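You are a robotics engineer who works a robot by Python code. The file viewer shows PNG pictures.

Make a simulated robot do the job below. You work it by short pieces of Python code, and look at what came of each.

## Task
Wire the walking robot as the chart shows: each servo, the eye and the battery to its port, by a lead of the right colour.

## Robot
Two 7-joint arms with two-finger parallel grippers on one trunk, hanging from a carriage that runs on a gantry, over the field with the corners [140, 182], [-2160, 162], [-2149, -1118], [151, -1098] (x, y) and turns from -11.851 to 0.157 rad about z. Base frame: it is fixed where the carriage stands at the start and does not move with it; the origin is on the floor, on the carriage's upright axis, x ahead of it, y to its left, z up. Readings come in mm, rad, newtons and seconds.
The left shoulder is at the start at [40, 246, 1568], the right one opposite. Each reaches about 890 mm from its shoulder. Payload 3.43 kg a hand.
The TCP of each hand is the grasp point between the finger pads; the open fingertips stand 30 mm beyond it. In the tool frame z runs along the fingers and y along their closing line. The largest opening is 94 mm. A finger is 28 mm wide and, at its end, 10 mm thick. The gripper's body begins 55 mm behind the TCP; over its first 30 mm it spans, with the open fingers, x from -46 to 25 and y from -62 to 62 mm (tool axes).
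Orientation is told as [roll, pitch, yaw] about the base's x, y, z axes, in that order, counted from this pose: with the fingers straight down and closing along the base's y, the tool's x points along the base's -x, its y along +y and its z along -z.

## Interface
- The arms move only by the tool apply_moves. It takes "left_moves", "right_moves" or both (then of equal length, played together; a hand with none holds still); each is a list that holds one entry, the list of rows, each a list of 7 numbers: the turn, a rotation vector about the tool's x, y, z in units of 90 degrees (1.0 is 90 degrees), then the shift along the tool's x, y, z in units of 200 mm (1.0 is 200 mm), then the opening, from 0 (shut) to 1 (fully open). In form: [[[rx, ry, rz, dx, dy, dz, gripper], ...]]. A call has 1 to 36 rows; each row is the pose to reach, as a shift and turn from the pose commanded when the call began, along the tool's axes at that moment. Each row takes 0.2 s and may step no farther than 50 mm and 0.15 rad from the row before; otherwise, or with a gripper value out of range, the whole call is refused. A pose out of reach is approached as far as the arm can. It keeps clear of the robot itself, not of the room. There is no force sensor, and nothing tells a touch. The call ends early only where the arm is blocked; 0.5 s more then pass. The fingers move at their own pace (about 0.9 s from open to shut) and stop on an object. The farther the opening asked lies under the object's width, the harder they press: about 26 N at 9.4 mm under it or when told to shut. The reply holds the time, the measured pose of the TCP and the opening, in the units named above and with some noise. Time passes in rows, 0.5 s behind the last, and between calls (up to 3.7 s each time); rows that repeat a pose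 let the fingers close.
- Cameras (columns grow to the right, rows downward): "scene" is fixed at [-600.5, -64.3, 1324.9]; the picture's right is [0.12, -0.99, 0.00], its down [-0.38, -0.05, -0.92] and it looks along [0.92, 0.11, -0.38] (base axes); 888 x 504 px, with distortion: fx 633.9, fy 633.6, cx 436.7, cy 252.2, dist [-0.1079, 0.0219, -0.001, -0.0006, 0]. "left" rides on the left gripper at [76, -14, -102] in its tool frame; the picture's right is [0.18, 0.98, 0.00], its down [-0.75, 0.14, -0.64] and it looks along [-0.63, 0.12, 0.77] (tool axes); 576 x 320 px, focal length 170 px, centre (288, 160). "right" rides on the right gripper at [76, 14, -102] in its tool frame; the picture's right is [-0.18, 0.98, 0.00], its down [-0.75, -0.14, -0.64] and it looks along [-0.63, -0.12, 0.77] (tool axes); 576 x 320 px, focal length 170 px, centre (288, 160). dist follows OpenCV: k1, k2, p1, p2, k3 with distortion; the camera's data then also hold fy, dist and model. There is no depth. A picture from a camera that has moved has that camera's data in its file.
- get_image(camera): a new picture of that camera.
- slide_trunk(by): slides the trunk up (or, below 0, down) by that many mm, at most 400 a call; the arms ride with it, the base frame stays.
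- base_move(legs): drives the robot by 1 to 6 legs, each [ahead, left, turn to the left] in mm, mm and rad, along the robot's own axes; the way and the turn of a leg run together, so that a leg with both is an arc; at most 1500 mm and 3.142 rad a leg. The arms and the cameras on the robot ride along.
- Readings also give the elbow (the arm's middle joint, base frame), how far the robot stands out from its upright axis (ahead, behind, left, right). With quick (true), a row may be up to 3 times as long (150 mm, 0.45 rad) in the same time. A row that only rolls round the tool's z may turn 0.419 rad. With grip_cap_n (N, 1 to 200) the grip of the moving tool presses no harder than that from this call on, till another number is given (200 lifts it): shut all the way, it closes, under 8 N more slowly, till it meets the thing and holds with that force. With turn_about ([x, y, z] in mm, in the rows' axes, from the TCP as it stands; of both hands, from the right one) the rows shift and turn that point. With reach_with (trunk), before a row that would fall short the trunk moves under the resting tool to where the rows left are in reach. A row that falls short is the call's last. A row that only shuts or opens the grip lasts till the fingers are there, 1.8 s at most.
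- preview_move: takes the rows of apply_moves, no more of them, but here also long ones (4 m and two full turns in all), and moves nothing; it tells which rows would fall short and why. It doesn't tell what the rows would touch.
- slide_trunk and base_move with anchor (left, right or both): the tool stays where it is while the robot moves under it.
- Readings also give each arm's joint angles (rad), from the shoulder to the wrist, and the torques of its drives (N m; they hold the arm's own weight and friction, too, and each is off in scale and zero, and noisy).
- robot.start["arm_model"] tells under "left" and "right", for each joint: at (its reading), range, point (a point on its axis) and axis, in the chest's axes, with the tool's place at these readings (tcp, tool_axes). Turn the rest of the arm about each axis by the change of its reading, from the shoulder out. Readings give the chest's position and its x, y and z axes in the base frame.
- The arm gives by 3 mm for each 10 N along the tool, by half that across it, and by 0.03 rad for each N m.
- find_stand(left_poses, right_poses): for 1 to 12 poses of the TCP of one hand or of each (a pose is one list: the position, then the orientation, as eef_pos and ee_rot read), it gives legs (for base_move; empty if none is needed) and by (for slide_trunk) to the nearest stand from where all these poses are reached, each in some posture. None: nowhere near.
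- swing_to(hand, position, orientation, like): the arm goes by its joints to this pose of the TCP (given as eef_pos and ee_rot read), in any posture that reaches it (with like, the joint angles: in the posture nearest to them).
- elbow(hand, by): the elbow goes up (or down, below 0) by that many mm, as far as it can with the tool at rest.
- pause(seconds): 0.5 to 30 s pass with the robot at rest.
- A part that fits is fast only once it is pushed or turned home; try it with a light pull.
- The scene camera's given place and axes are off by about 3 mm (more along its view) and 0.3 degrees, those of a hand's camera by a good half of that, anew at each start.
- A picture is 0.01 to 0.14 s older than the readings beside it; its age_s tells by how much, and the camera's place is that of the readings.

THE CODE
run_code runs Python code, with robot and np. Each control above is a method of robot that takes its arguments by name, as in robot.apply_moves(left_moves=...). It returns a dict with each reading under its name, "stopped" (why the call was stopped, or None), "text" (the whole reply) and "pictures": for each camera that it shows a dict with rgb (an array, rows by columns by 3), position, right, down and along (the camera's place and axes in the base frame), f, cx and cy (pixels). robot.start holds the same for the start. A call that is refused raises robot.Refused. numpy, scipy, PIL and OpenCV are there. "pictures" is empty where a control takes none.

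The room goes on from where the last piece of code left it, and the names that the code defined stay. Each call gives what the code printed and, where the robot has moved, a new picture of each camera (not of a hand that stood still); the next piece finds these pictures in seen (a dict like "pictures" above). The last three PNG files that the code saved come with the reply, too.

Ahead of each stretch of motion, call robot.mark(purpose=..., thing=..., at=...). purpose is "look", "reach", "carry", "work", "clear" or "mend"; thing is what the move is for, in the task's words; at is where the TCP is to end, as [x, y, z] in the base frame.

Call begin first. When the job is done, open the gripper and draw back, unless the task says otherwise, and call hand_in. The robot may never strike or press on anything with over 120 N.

Request:
begin()

```text
The code runs in /workdir/runs/start0.
t: 0.0
left_eef_pos: [240.6, 307.8, 1096.0]
left_ee_rot: [0.002, 0.0, 0.001]
left_opening: 94.1
left_joint angles: [-0.553, -0.014, 0.12, 2.267, 0.339, -1.724, -0.447]
left_joint torques: [0.39, 1.43, 0.66, 9.54, 0.01, -0.06, -0.01]
left_elbow: [-111.0, 243.5, 1264.9]
right_eef_pos: [528.6, -415.0, 1094.5]
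right_ee_rot: [0.001, -0.001, 0.001]
right_opening: 94.1
right_joint angles: [0.363, 0.119, 0.333, 1.328, -0.089, -1.71, -0.265]
right_joint torques: [15.37, 5.4, -0.16, 8.3, -0.24, -0.19, 0.11]
right_elbow: [187.3, -296.9, 1266.4]
trunk travel left (down, up): [-721.0, 60.0]
robot x, y, heading: [-1.3, 3.0, -0.007]
stands out: [576.0, 178.0, 371.0, 477.0]
chest position: [0.1, -0.1, 1568.3]
chest axes: [[1.0, 0.0, 0.0], [0.0, 1.0, 0.0], [0.0, 0.0, 1.0]]
at 0 s; pictures: scene, right, left
```

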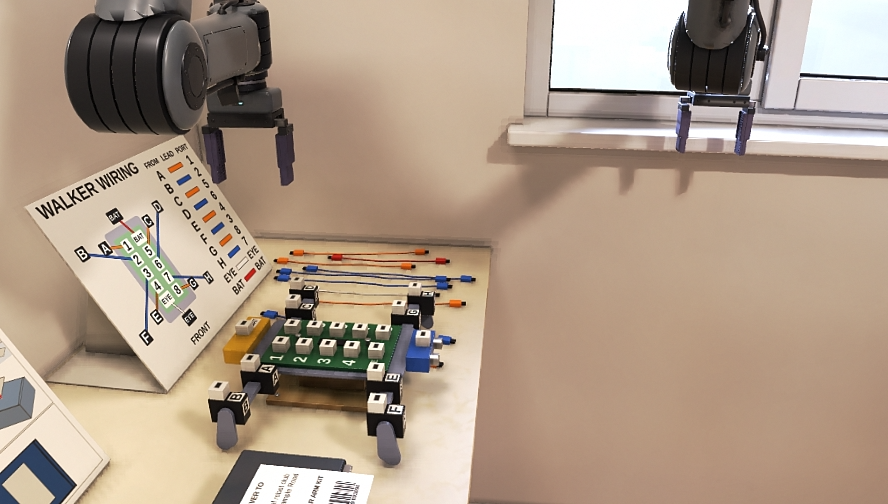

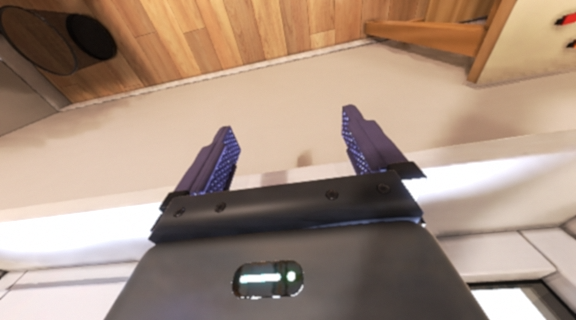

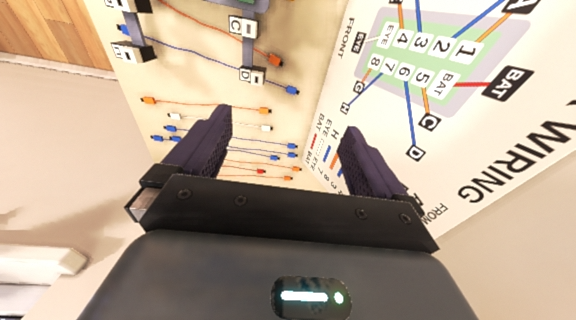

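```python
from PIL import Image
import cv2, json
s=robot.start
print(s.keys())
for k,v in s['pictures'].items():
    print(k,{a:(b if a!='rgb' else b.shape) for a,b in v.items()})
print(s['arm_model'])
def crop(pic,box,sc,name):
    im=Image.fromarray(pic['rgb'] if isinstance(pic,dict) else pic).crop(box)
    im=im.resize((int(im.width*sc),int(im.height*sc)),Image.LANCZOS); im.save(name)
P=s['pictures']
crop(P['scene'],(20,125,290,400),4,'a.png')
crop(P['scene'],(195,235,495,475),4,'b.png')
crop(P['left'],(0,0,576,320),2.5,'c.png')
```

```text
dict_keys(['stopped', 'text', 't', 'left_eef_pos', 'left_ee_rot', 'left_opening', 'left_joint angles', 'left_joint torques', 'left_elbow', 'right_eef_pos', 'right_ee_rot', 'right_opening', 'right_joint angles', 'right_joint torques', 'right_elbow', 'trunk travel left (down, up)', 'robot x, y, heading', 'stands out', 'chest position', 'chest axes', 'pictures', 'arm_model'])
scene {'position': array([-600.5,  -64.3, 1324.9]), 'right': array([ 0.1189, -0.9929,  0.    ]), 'down': array([-0.3809, -0.0456, -0.9235]), 'along': array([ 0.9169,  0.1098, -0.3836]), 'f': 633.9, 'cx': 436.7, 'cy': 252.2, 'fy': 633.6, 'dist': array([-0.1079,  0.0219, -0.001 , -0.0006,  0.    ]), 'model': 'radial', 'age_s': 0.03, 'rgb': (504, 888, 3)}
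right {'position': array([ 450.7, -401.1, 1197.1]), 'right': array([0.1821, 0.9833, 0.    ]), 'down': array([ 0.7535, -0.1395,  0.6424]), 'along': array([ 0.6316, -0.117 , -0.7663]), 'f': 170.4, 'cx': 288.0, 'cy': 160.0, 'age_s': 0.055, 'rgb': (320, 576, 3)}
left {'position': array([ 165.6,  294.5, 1196.5]), 'right': array([-1.845e-01,  9.828e-01, -1.000e-04]), 'down': array([0.7531, 0.1414, 0.6425]), 'along': array([ 0.6315,  0.1185, -0.7663]), 'f': 170.4, 'cx': 288.0, 'cy': 160.0, 'age_s': 0.02, 'rgb': (320, 576, 3)}
{'left': {'at': [-0.55309, -0.01466, 0.12095, 2.26701, 0.33894, -1.72456, -0.44593], 'range': [[-1.15192, 2.96706], [-0.40143, 2.56563], [-2.56563, 2.56563], [0.03491, 2.51327], [-1.46608, 1.46608], [-2.00713, 2.00713], [-3.00197, 3.00197]], 'point': [[40.0, 173.2, 0.0], [40.0, 246.2, 0.0], [-13.4, 244.7, -86.5], [-111.6, 245.0, -304.6], [171.3, 275.9, -294.6], [241.0, 309.2, -282.6], [241.0, 309.2, -337.6]], 'axis': [[0.0, -1.0, 0.0], [0.8509, 0.0, -0.5253], [0.5253, 0.0147, 0.8508], [0.1104, -0.9926, -0.0509], [-0.1381, -0.0661, 0.9882], [0.4314, -0.9022, 0.0], [0.0, 0.0, 1.0]], 'slides': [False, False, False, False, False, False, False], 'tcp': [241.0, 309.2, -472.6], 'tool_axes': [[-1.0, -0.0001, 0.0], [-0.0001, 1.0, 0.0], [0.0, 0.0, -1.0]]}, 'right': {'at': [0.36268, 0.11798, 0.33371, 1.32907, -0.08884, -1.7099, -0.26512], 'range': [[-1.15192, 2.96706], [-0.40143, 2.56563], [-2.56563, 2.56563], [0.03491, 2.51327], [-1.46608, 1.46608], [-2.00713, 2.00713], [-3.00197, 3.00197]], 'point': [[40.0, -173.2, 0.0], [40.0, -246.2, 0.0], [75.8, -258.1, -94.3], [186.6, -296.2, -302.9], [453.6, -394.7, -294.8], [528.3, -415.0, -284.0], [528.3, -415.0, -339.0]], 'axis': [[0.0, -1.0, 0.0], [-0.9349, 0.0, -0.3548], [0.3523, -0.1176, -0.9284], [-0.3457, -0.9383, -0.0123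], [0.1338, -0.0363, -0.9903], [-0.262, -0.9651, 0.0], [0.0001, 0.0, -1.0]], 'slides': [False, False, False, False, False, False, False], 'tcp': [528.4, -415.0, -474.0], 'tool_axes': [[-1.0, 0.0, -0.0001], [0.0, 1.0, 0.0], [0.0001, 0.0, -1.0]]}}
at 0 s; pictures: a.png, b.png, c.png
```

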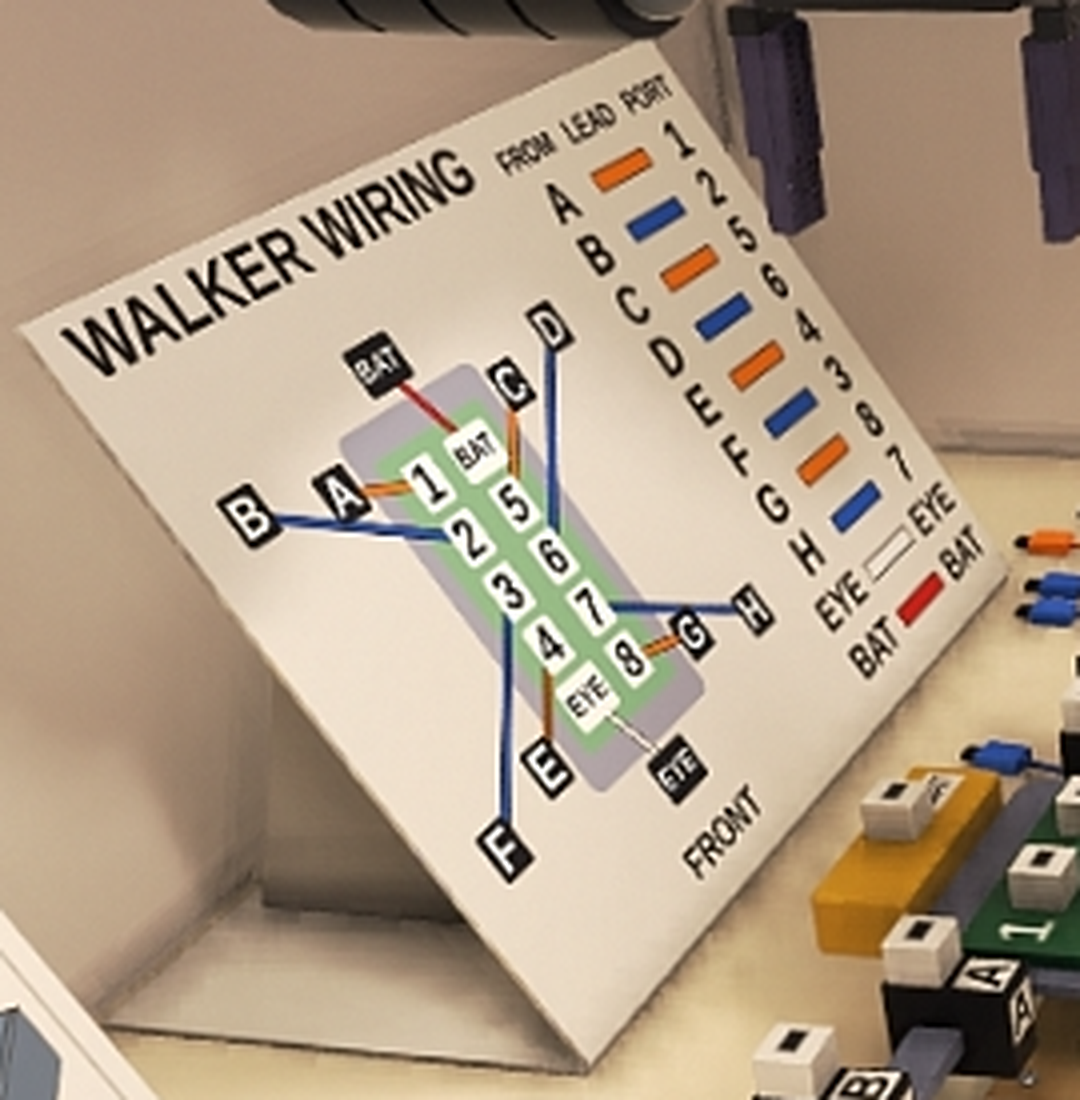

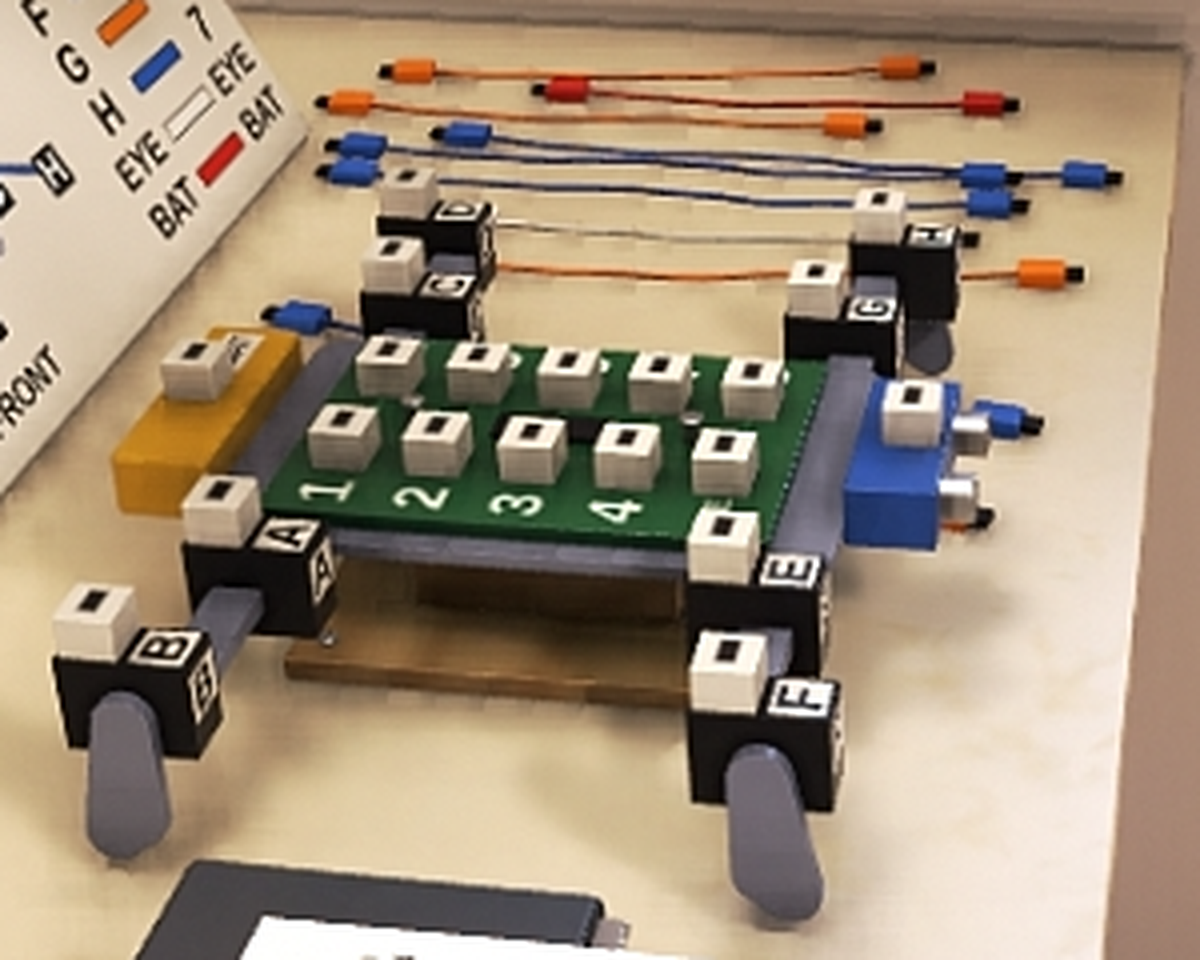

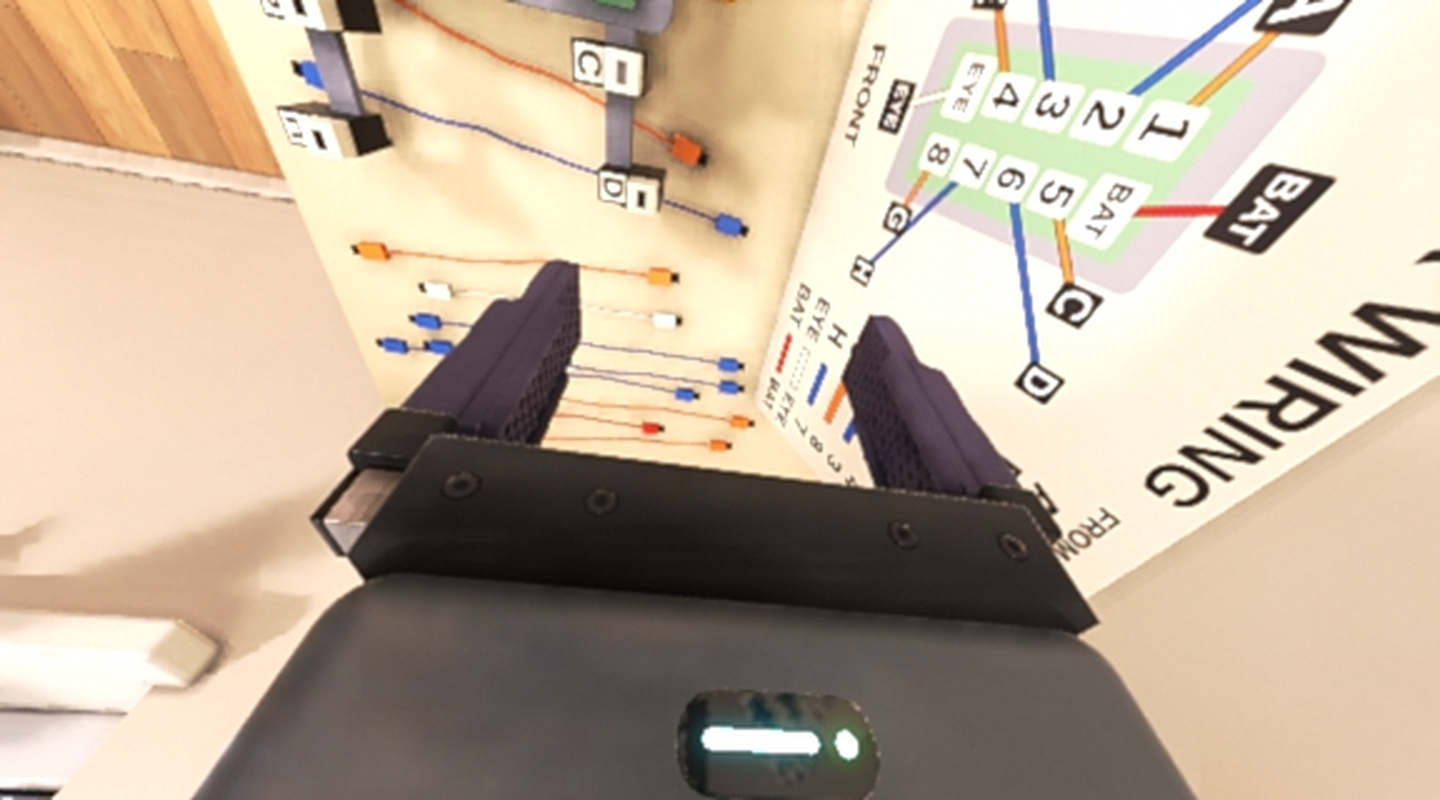

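```python
import time
from scipy.spatial.transform import Rotation as Rot
def snap(cam,n=1):
    ps=[robot.get_image(camera=cam)['pictures'][cam] for i in range(n)]
    p=dict(ps[0]); p['rgb']=np.clip(np.mean([q['rgb'].astype(float) for q in ps],0)+.5,0,255).astype(np.uint8)
    for k in ['position','right','down','along']: p[k]=np.mean([q[k] for q in ps],0)
    p['cam']=cam
    return p
t0=time.time()
r=robot.get_image(camera='scene'); print(r.keys(), r['text'])
S0=snap('scene',6); L0=snap('left',6); R0=snap('right',3)
print(time.time()-t0)
print(L0['position'],R0['position'])
crop(S0,(260,240,380,330),10,'a.png')
crop(S0,(370,240,490,330),10,'b.png')
crop(L0,(90,0,330,200),6,'c.png')
```

```text
dict_keys(['stopped', 'text', 'taken', 'pictures']) taken
12.829800367355347
[ 165.6  294.5 1196.5] [ 450.7 -401.1 1197.1]
at 0 s; pictures: a.png, b.png, c.png
```

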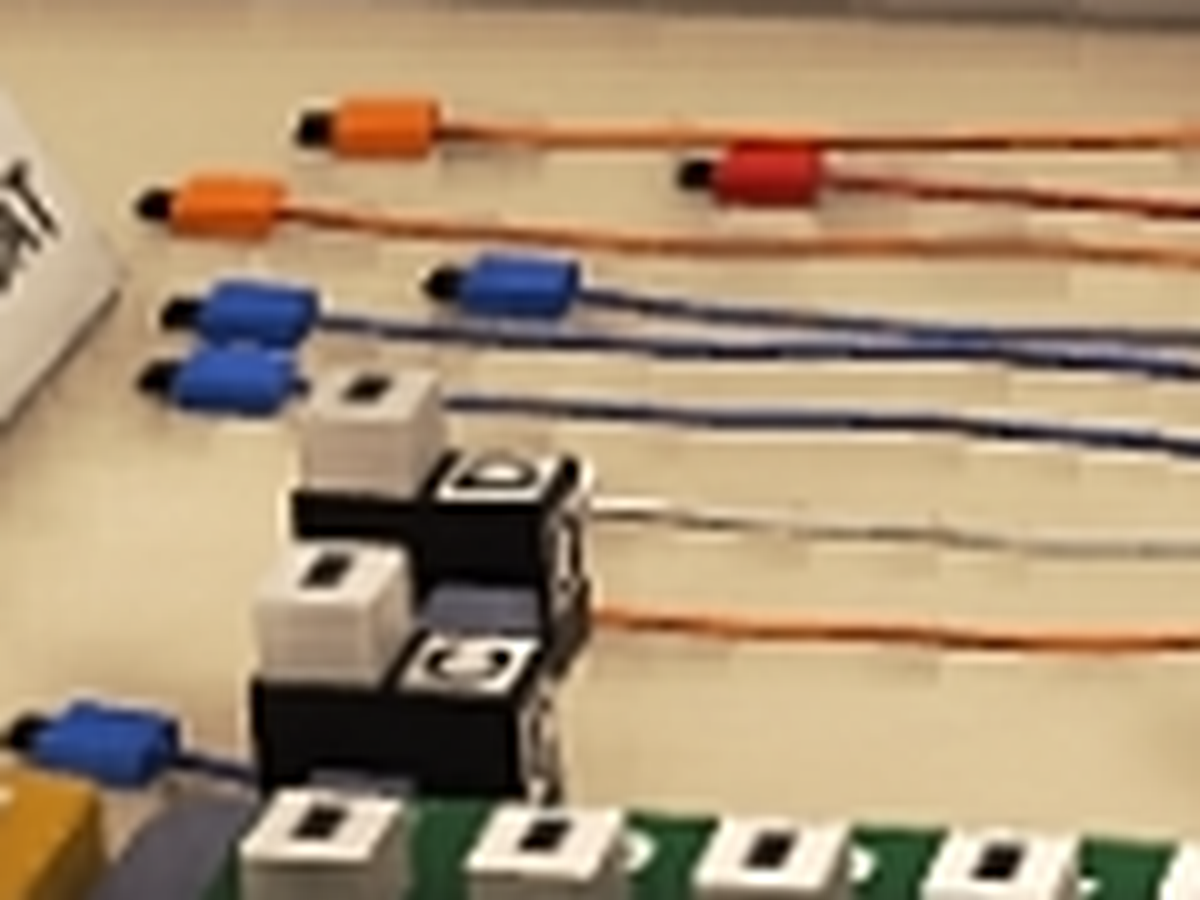

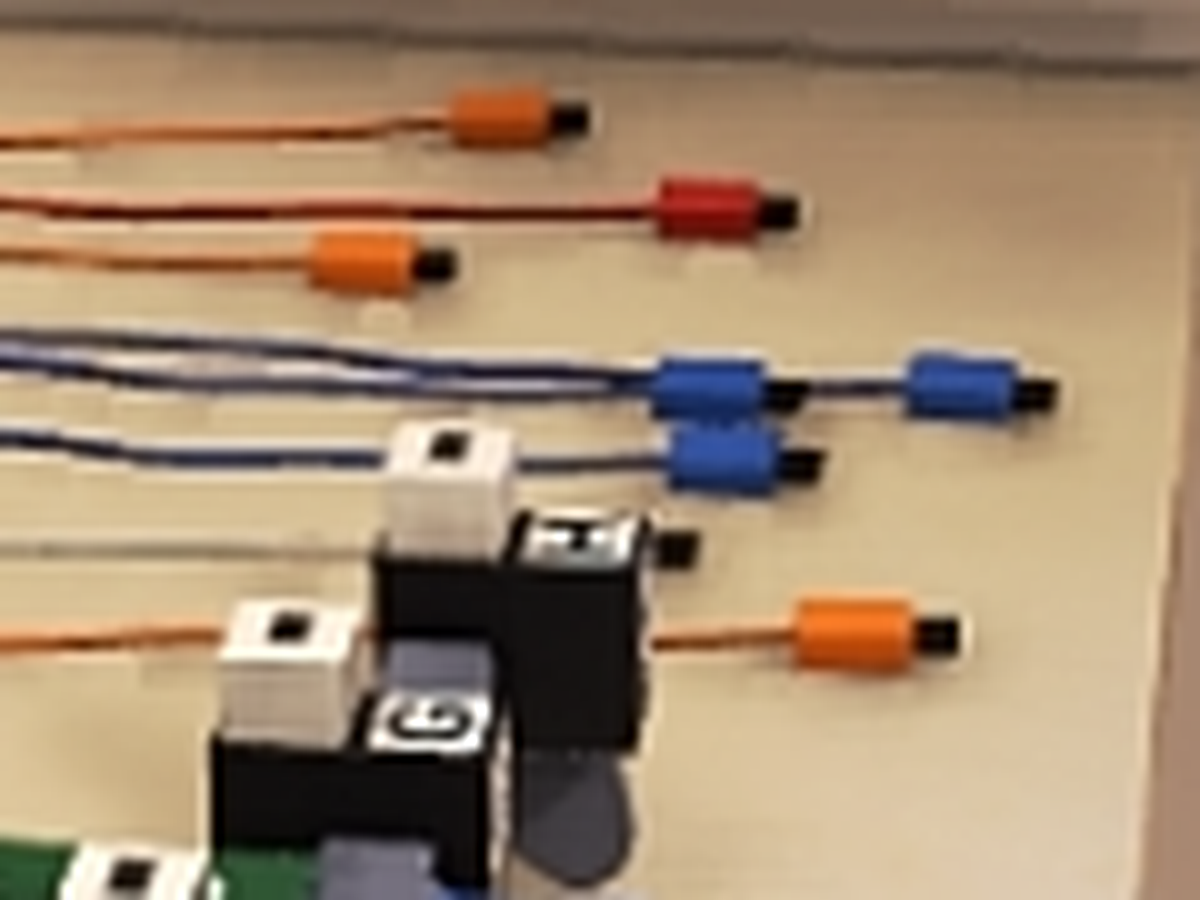

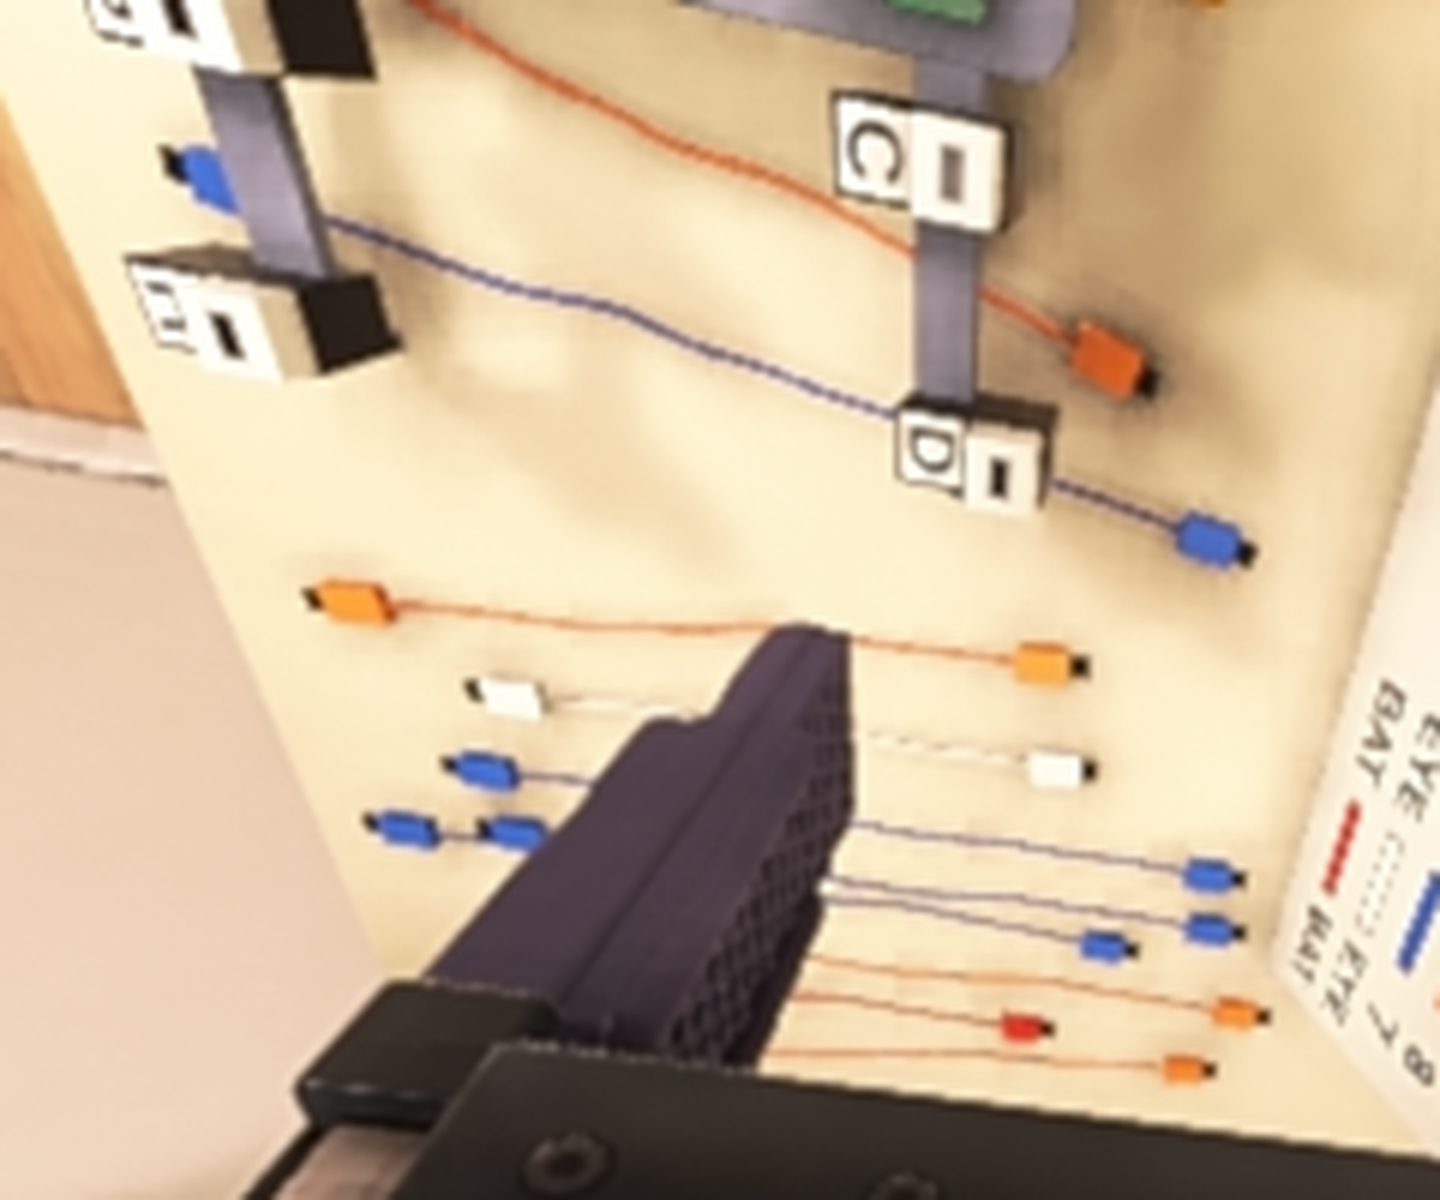

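```python
np.set_printoptions(precision=2,suppress=True,linewidth=160)
def camR(p): return np.array([p['right'],p['down'],p['along']])
def proj(p,X):
    X=np.atleast_2d(np.asarray(X,float)); c=(X-p['position'])@camR(p).T
    x=c[:,0]/c[:,2]; y=c[:,1]/c[:,2]
    if 'dist' in p:
        k1,k2,p1,p2,k3=p['dist']; r2=x*x+y*y; f=1+k1*r2+k2*r2*r2
        x,y=x*f+2*p1*x*y+p2*(r2+2*x*x), y*f+p1*(r2+2*y*y)+2*p2*x*y
    return np.stack([x*p['f']+p['cx'],y*p.get('fy',p['f'])+p['cy']],1)
def ray(p,uv):
    x=(uv[0]-p['cx'])/p['f']; y=(uv[1]-p['cy'])/p.get('fy',p['f'])
    if 'dist' in p:
        x,y=cv2.undistortPoints(np.array([[[x,y]]],float),np.eye(3),np.array(p['dist']))[0,0]
    d=np.array([x,y,1])@camR(p); return d/np.linalg.norm(d)
def onz(p,uv,z):
    d=ray(p,uv); return p['position']+d*(z-p['position'][2])/d[2]
def tri(*obs):
    A=np.zeros((3,3));b=np.zeros(3)
    for p,uv in obs:
        d=ray(p,uv);M=np.eye(3)-np.outer(d,d);A+=M;b+=M@p['position']
    X=np.linalg.solve(A,b)
    return X,[np.round(proj(p,X)[0]-uv,1) for p,uv in obs]
def c2(x,y,ox,oy,s): return np.array([ox+x/s,oy+y/s])
A=lambda x,y:c2(x,y,260,240,10); B=lambda x,y:c2(x,y,370,240,10); C=lambda x,y:c2(x,y,90,0,6)
pr={'sockC':(A(328,570),C(953,172)),'sockD':(A(371,387),C(998,480)),'sockH':(B(449,446),C(226,337)),
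'o1L':(A(385,127),C(1183,1069)),'redL':(A(767,175),C(1022,1028)),'o2L':(A(228,207),C(1234,1012)),'b1L':(A(518,286),C(1104,946)),'b2L':(A(256,313),C(1209,929)),'b3L':(A(235,379),C(1208,876)),'b4L':(A(112,744),C(1208,541)),
'o3R':(B(855,636),C(353,602)),'b3R':(B(722,463),C(485,771)),'b1R':(B(962,387),C(407,829)),'b2R':(B(710,388),C(515,832))}
for k,(a,b) in pr.items(): print(k,*tri((S0,a),(L0,b)))
```

```text
sockC [187.88 243.28 913.06] [array([-1.9,  0.6]), array([-2. ,  0.8])]
sockD [249.99 257.28 912.78] [array([-1.8,  0.6]), array([-1.7,  0.7])]
sockH [252.07  72.5  911.84] [array([-1.1,  1.1]), array([-1.5,  0.7])]
o1L [542.74 359.38 829.77] [array([-1.6,  0.7]), array([-1. ,  0.5])]
redL [531.16 275.68 827.8 ] [array([-1.4,  0.9]), array([-1. ,  0.6])]
o2L [497.02 376.4  831.12] [array([-1.6,  0.5]), array([-1. ,  0.4])]
b1L [469.45 308.58 829.39] [array([-1.7,  0.8]), array([-1.1,  0.5])]
b2L [449.13 354.11 830.76] [array([-1.8,  0.6]), array([-1.2,  0.4])]
b3L [420.19 347.97 830.7 ] [array([-1.8,  0.5]), array([-1.2,  0.4])]
b4L [280.54 320.07 830.28] [array([-1.9,  0.4]), array([-1.4,  0.4])]
o3R [359.73  19.68 828.14] [array([-0.8,  0.8]), array([-0.8,  0.5])]
b3R [424.9   49.72 828.16] [array([-0.7,  0.8]), array([-0.7,  0.4])]
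b1R [461.46   9.36 828.03] [array([-0.8,  1. ]), array([-0.9,  0.6])]
b2R [453.3   55.34 829.33] [array([-0.8,  0.9]), array([-0.8,  0.5])]
at 0 s; pictures: none, as the robot has not moved
```

```python
def ortho(p,z,x0,x1,y0,y1,sc,grid=50,name=None,interp=cv2.INTER_CUBIC):
    # picture: up = +x, left = +y
    xs=np.arange(x1,x0,-1/sc); ys=np.arange(y1,y0,-1/sc)
    YY,XX=np.meshgrid(ys,xs); X=np.stack([XX.ravel(),YY.ravel(),np.full(XX.size,z)],1)
    uv=(proj(p,X)-0.5).reshape(XX.shape+(2,)).astype(np.float32)
    dep=((X-p['position'])@p['along']).reshape(XX.shape); uv[dep<5]=-100
    im=cv2.remap(p['rgb'],uv[...,0],uv[...,1],interp)
    if grid:
        for x in np.arange(np.ceil(x0/grid)*grid,x1,grid):
            r=int(round((x1-x)*sc)); im[r:r+1,::3]=(0,160,255); cv2.putText(im,str(int(x)),(2,r-2),0,.45,(255,0,0),1)
        for y in np.arange(np.ceil(y0/grid)*grid,y1,grid):
            c=int(round((y1-y)*sc)); im[::3,c:c+1]=(0,160,255); cv2.putText(im,str(int(y)),(c+2,12),0,.45,(255,0,0),1)
    if name: Image.fromarray(im).save(name)
    return im
ortho(S0,912,-100,320,-30,380,2.6,name='a.png')
ortho(S0,826,-150,640,-80,620,1.5,name='b.png')
ortho(L0,829,100,640,-80,520,1.9,name='c.png')
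```

```text
at 0 s; pictures: a.png, b.png, c.png
```

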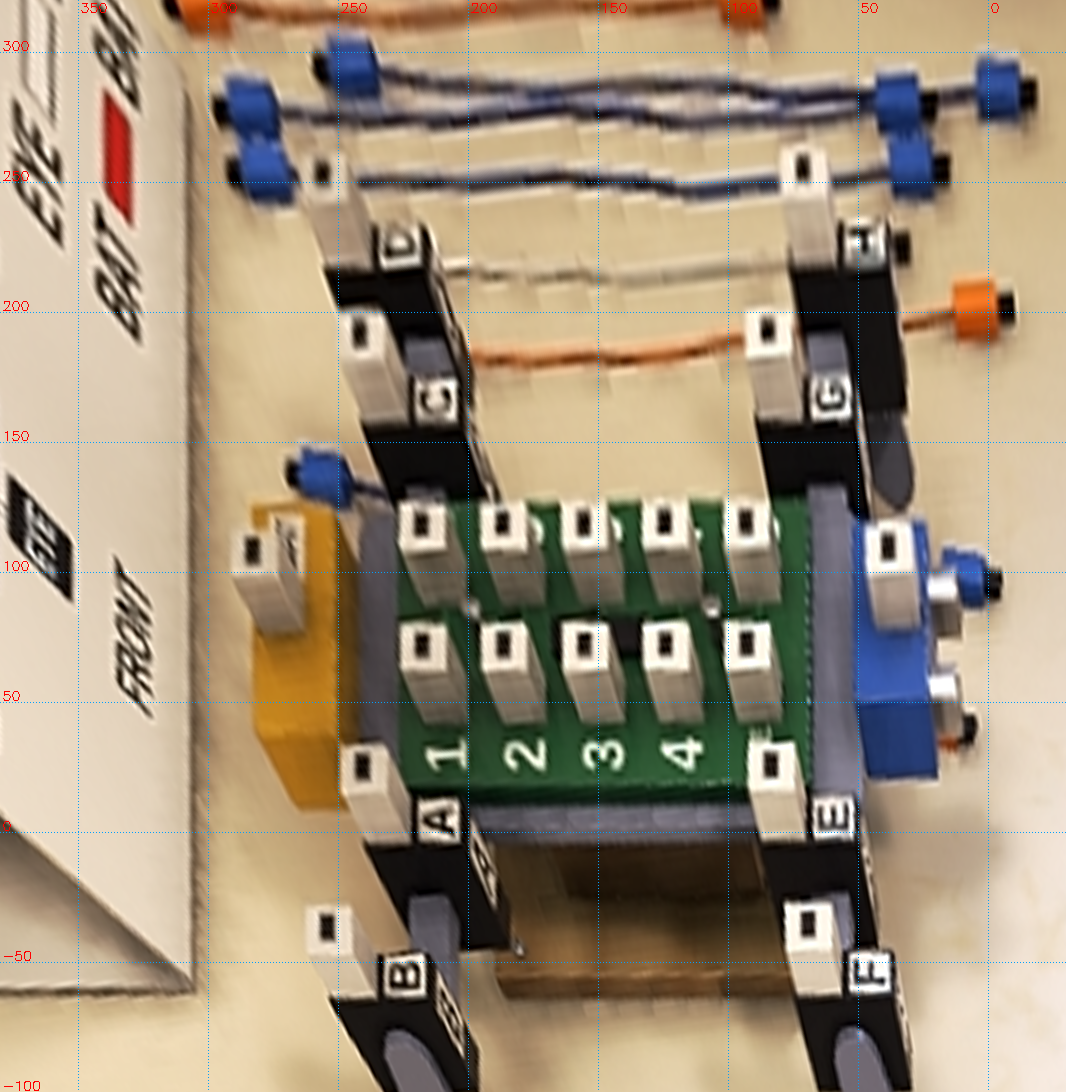

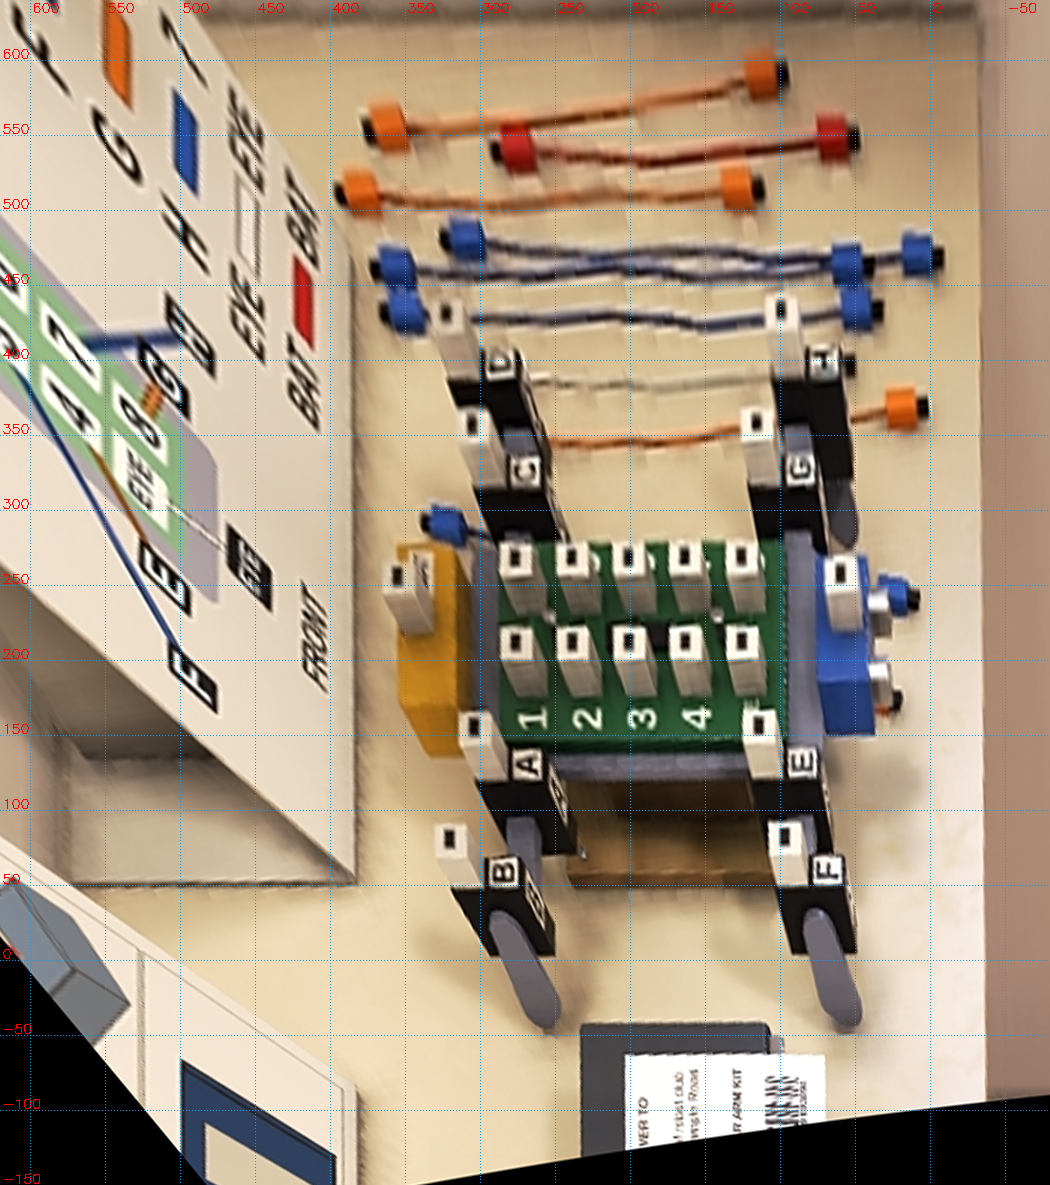

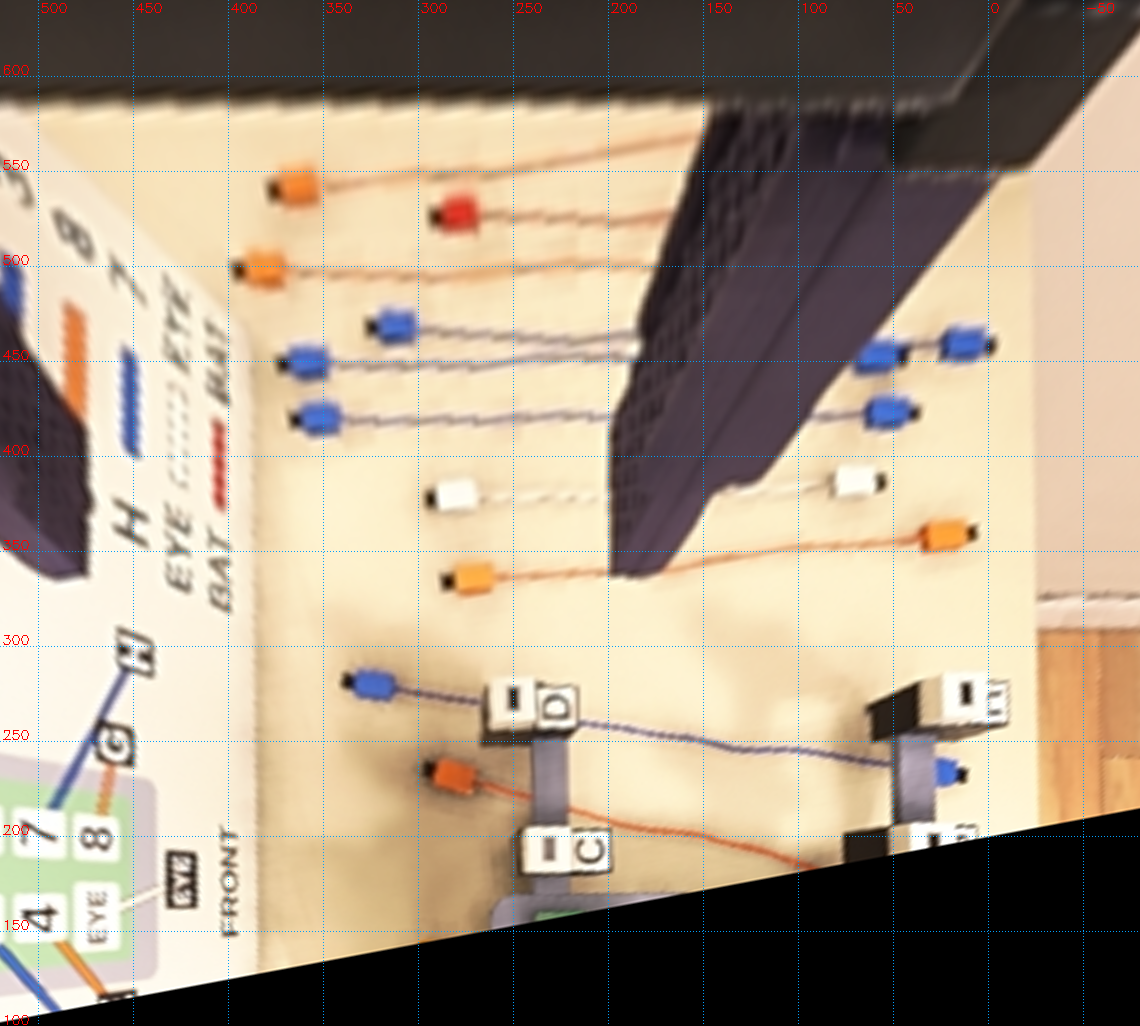

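```python
crop(S0,(50,0,320,200),4.5,'a.png')
crop(S0,(640,0,800,165),6.5,'b.png')
crop(R0,(120,80,460,320),4,'c.png')
print(onz(S0,(255,236),824),onz(S0,(492,247),824),onz(S0,(48,381),824),onz(S0,(168,392),824),onz(S0,(272,269),824))
# chart plane
print(tri((S0,(115,216)),(L0,(508,83))),tri((S0,(189,317)),(L0,(359,42))),tri((S0,(157,207)),(L0,(415.5,153))))
```

```text
[641.54 489.65 824.  ] [638.9  -33.03 824.  ] [ 54.81 571.56 824.  ] [ 57.81 384.27 824.  ] [473.6  387.57 824.  ]
(array([ 173.91,  493.56, 1035.21]), [array([-1. , -0.9]), array([-3. , -0.4])]) (array([175.22, 405.59, 876.61]), [array([-1.7, -0.3]), array([-1.8,  0.3])]) (array([ 270.42,  484.87, 1016.42]), [array([-0.9, -0.6]), array([-1.4, -0.4])])
at 0 s; pictures: a.png, b.png, c.png
```

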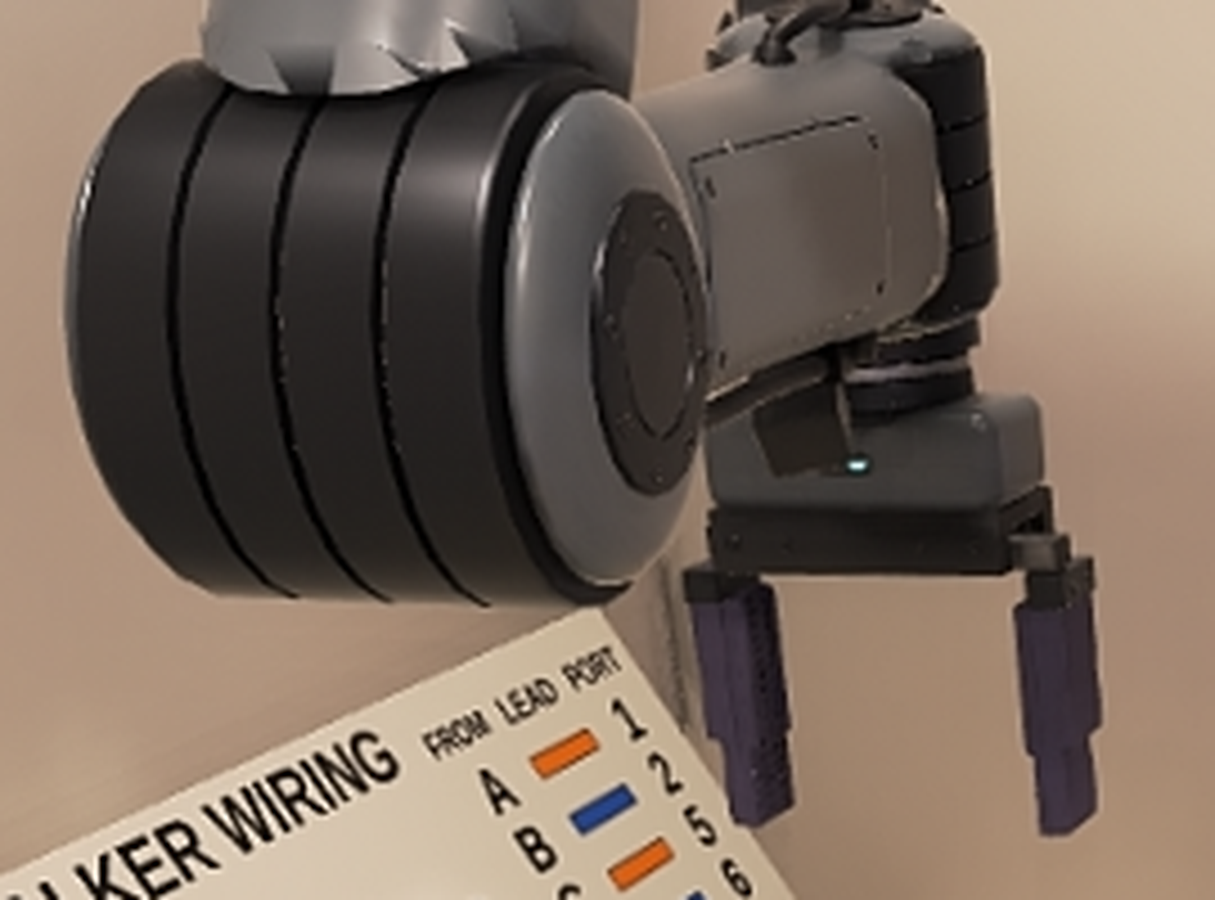

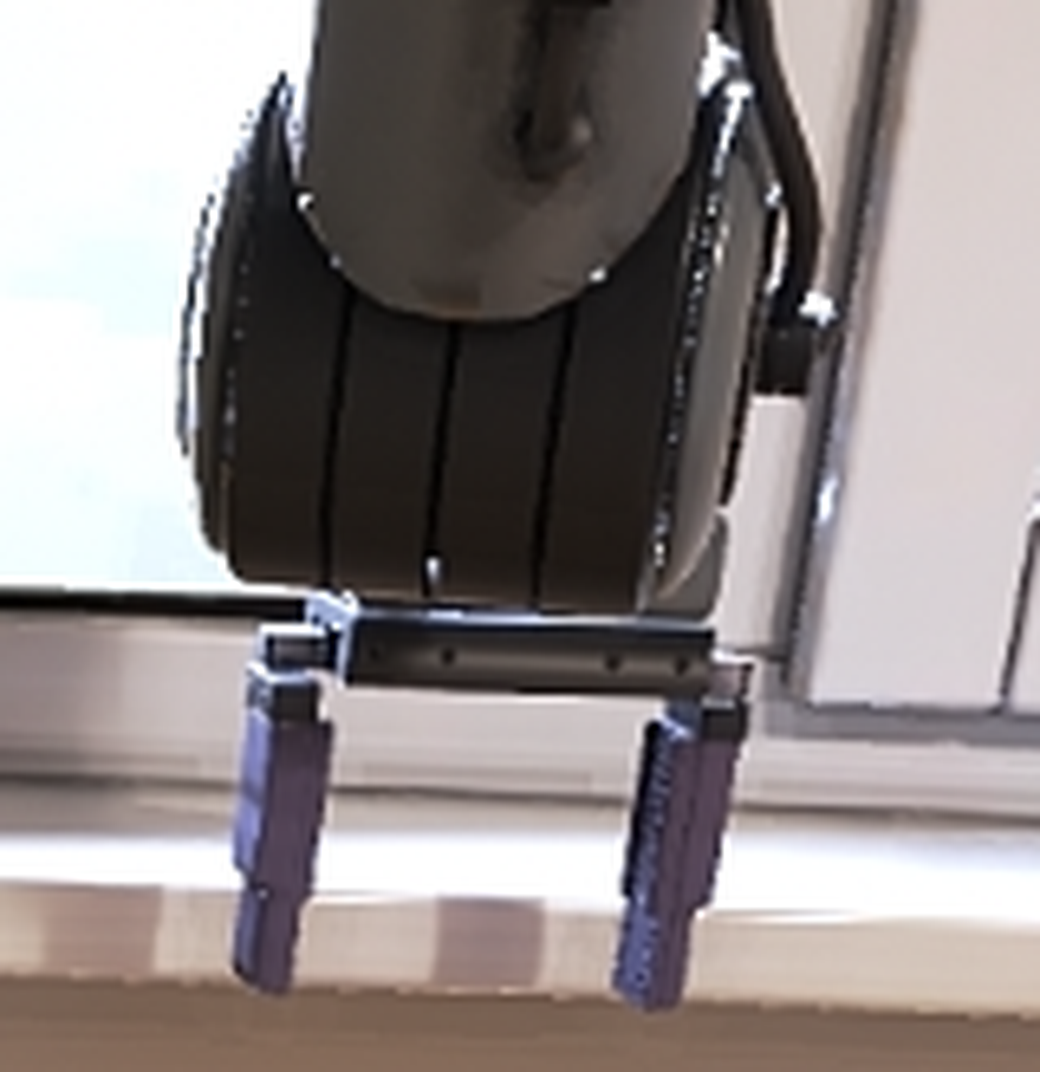

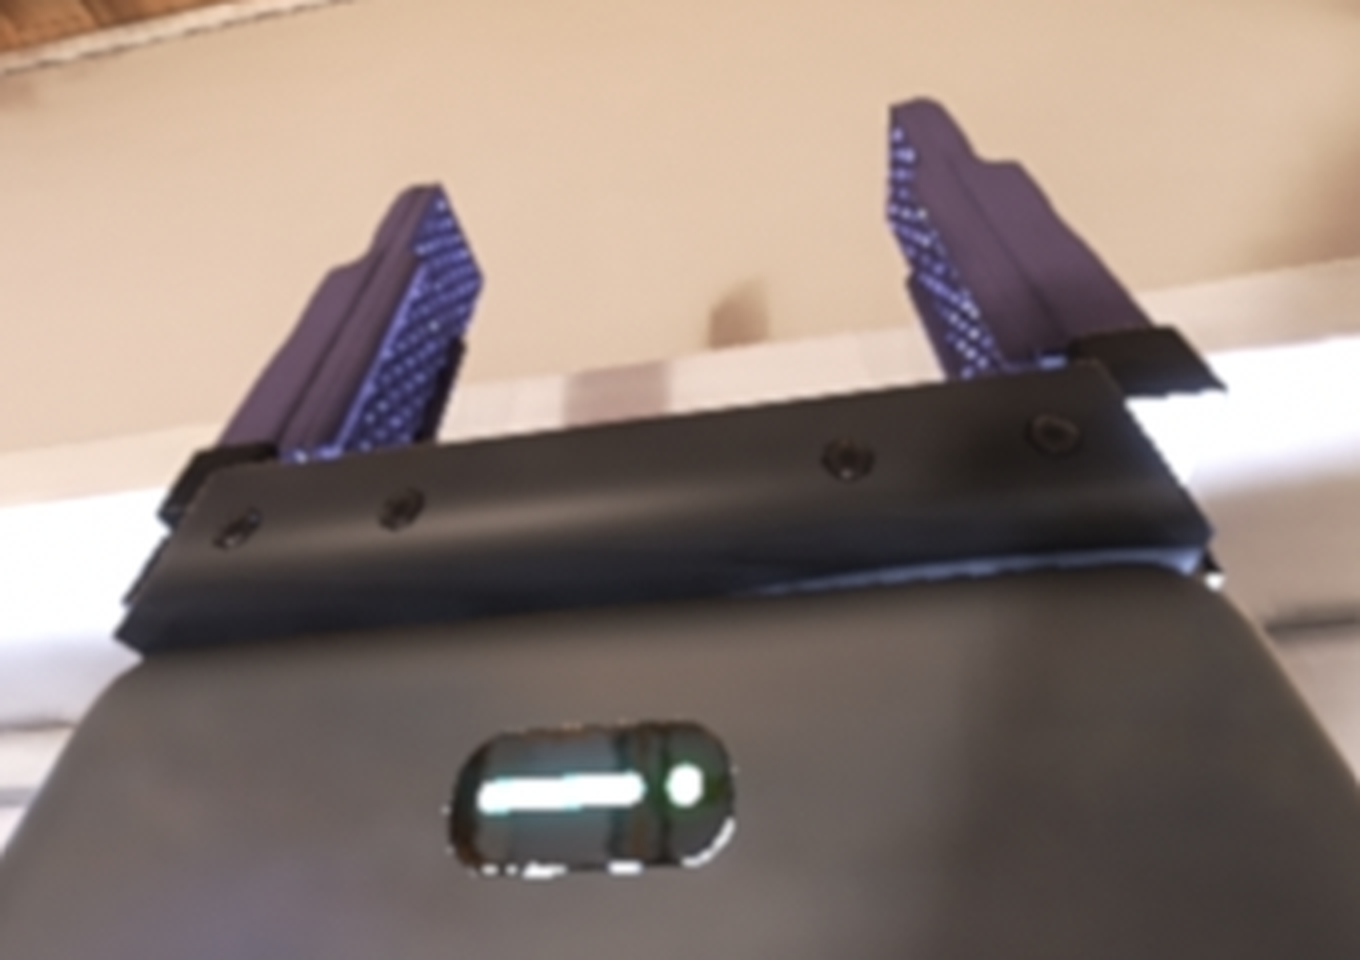

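```python
R_DEF=np.diag([-1.,1,-1])
def rpy2R(r): return Rot.from_euler('xyz',r).as_matrix()@R_DEF
def R2rpy(R): return Rot.from_matrix(R@R_DEF.T).as_euler('xyz')
CAM={'left':dict(position=np.array([76.,-14,-102]),right=np.array([.18,.98,0]),down=np.array([-.75,.14,-.64]),along=np.array([-.63,.12,.77])),'right':{}}
for h,p in (('left',L0),('right',R0)):
    Rt=rpy2R(s[h+'_ee_rot']); 
    print(h,Rt.T@(p['position']-np.array(s[h+'_eef_pos'])),np.round(camR(p)@Rt,4).tolist())
def toolcam(h,rgb):
    sg=1 if h=='left' else -1
    r=np.array([.1833*sg,.9831,0]); a=np.array([-.6316,.1178*sg,.7663]); a/=np.linalg.norm(a); r-=a*(a@r); r/=np.linalg.norm(r); d=np.cross(a,r)
    return dict(position=np.array([76.,-14*sg,-102]),right=r,down=d,along=a,f=170.4,cx=288.,cy=160.,rgb=rgb)
def planeview(p,o,e1,e2,r1,r2,sc,grid=10,name=None):
    a=np.arange(r1[0],r1[1],1/sc); b=np.arange(r2[0],r2[1],1/sc)
    AA,BB=np.meshgrid(a,b); X=np.array(o)+AA.reshape(-1,1)*np.array(e1)+BB.reshape(-1,1)*np.array(e2)
    uv=(proj(p,X)-0.5).reshape(AA.shape+(2,)).astype(np.float32)
    im=cv2.remap(p['rgb'],uv[...,0],uv[...,1],cv2.INTER_CUBIC)
    if grid:
        for x in np.arange(np.ceil(r1[0]/grid)*grid,r1[1],grid):
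            c=int(round((x-r1[0])*sc)); im[::4,c:c+1]=(0,255,0); cv2.putText(im,str(int(x)),(c+2,12),0,.45,(255,0,0),1)
        for y in np.arange(np.ceil(r2[0]/grid)*grid,r2[1],grid):
            r=int(round((y-r2[0])*sc)); im[r:r+1,::4]=(0,255,0); cv2.putText(im,str(int(y)),(2,r-2),0,.45,(255,0,0),1)
    if name: Image.fromarray(im).save(name)
    return im
ims=[]
for h,p in (('left',L0),('right',R0)):
    tc=toolcam(h,p['rgb'])
    for y in (-47,47): ims.append(planeview(tc,(0,y,0),(1,0,0),(0,0,1),(-25,25),(-40,40),8))
Image.fromarray(np.hstack(ims)).save('a.png')
def onplane(p,uv,n,d):
    r=ray(p,uv); n=np.array(n,float); return p['position']+r*(d-n@p['position'])/(n@r)
print(onplane(S0,(203,150),(1,0,0),640), onplane(S0,(50+600/4.5,608/4.5),(0,1,-.52),385-824*.52), onplane(S0,(25,207),(0,1,-.52),385-824*.52))
print(onplane(S0,(508,126),(1,0,0),590),onplane(S0,(508,146),(1,0,0),590))
```

```text
left [  75.01  -13.02 -100.53] [[0.1835, 0.983, 0.0021], [-0.7532, 0.1419, -0.6422], [-0.6316, 0.1163, 0.7665]]
right [  77.78   14.08 -102.66] [[-0.1831, 0.9831, 0.0012], [-0.754, -0.1396, -0.6418], [-0.6307, -0.1184, 0.7668]]
[ 640.    585.22 1016.65] [ 454.95  523.09 1089.55] [  44.09  523.28 1089.92]
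[ 590.    -56.48 1089.89] [ 590.    -57.96 1051.71]
at 0 s; pictures: a.png
```

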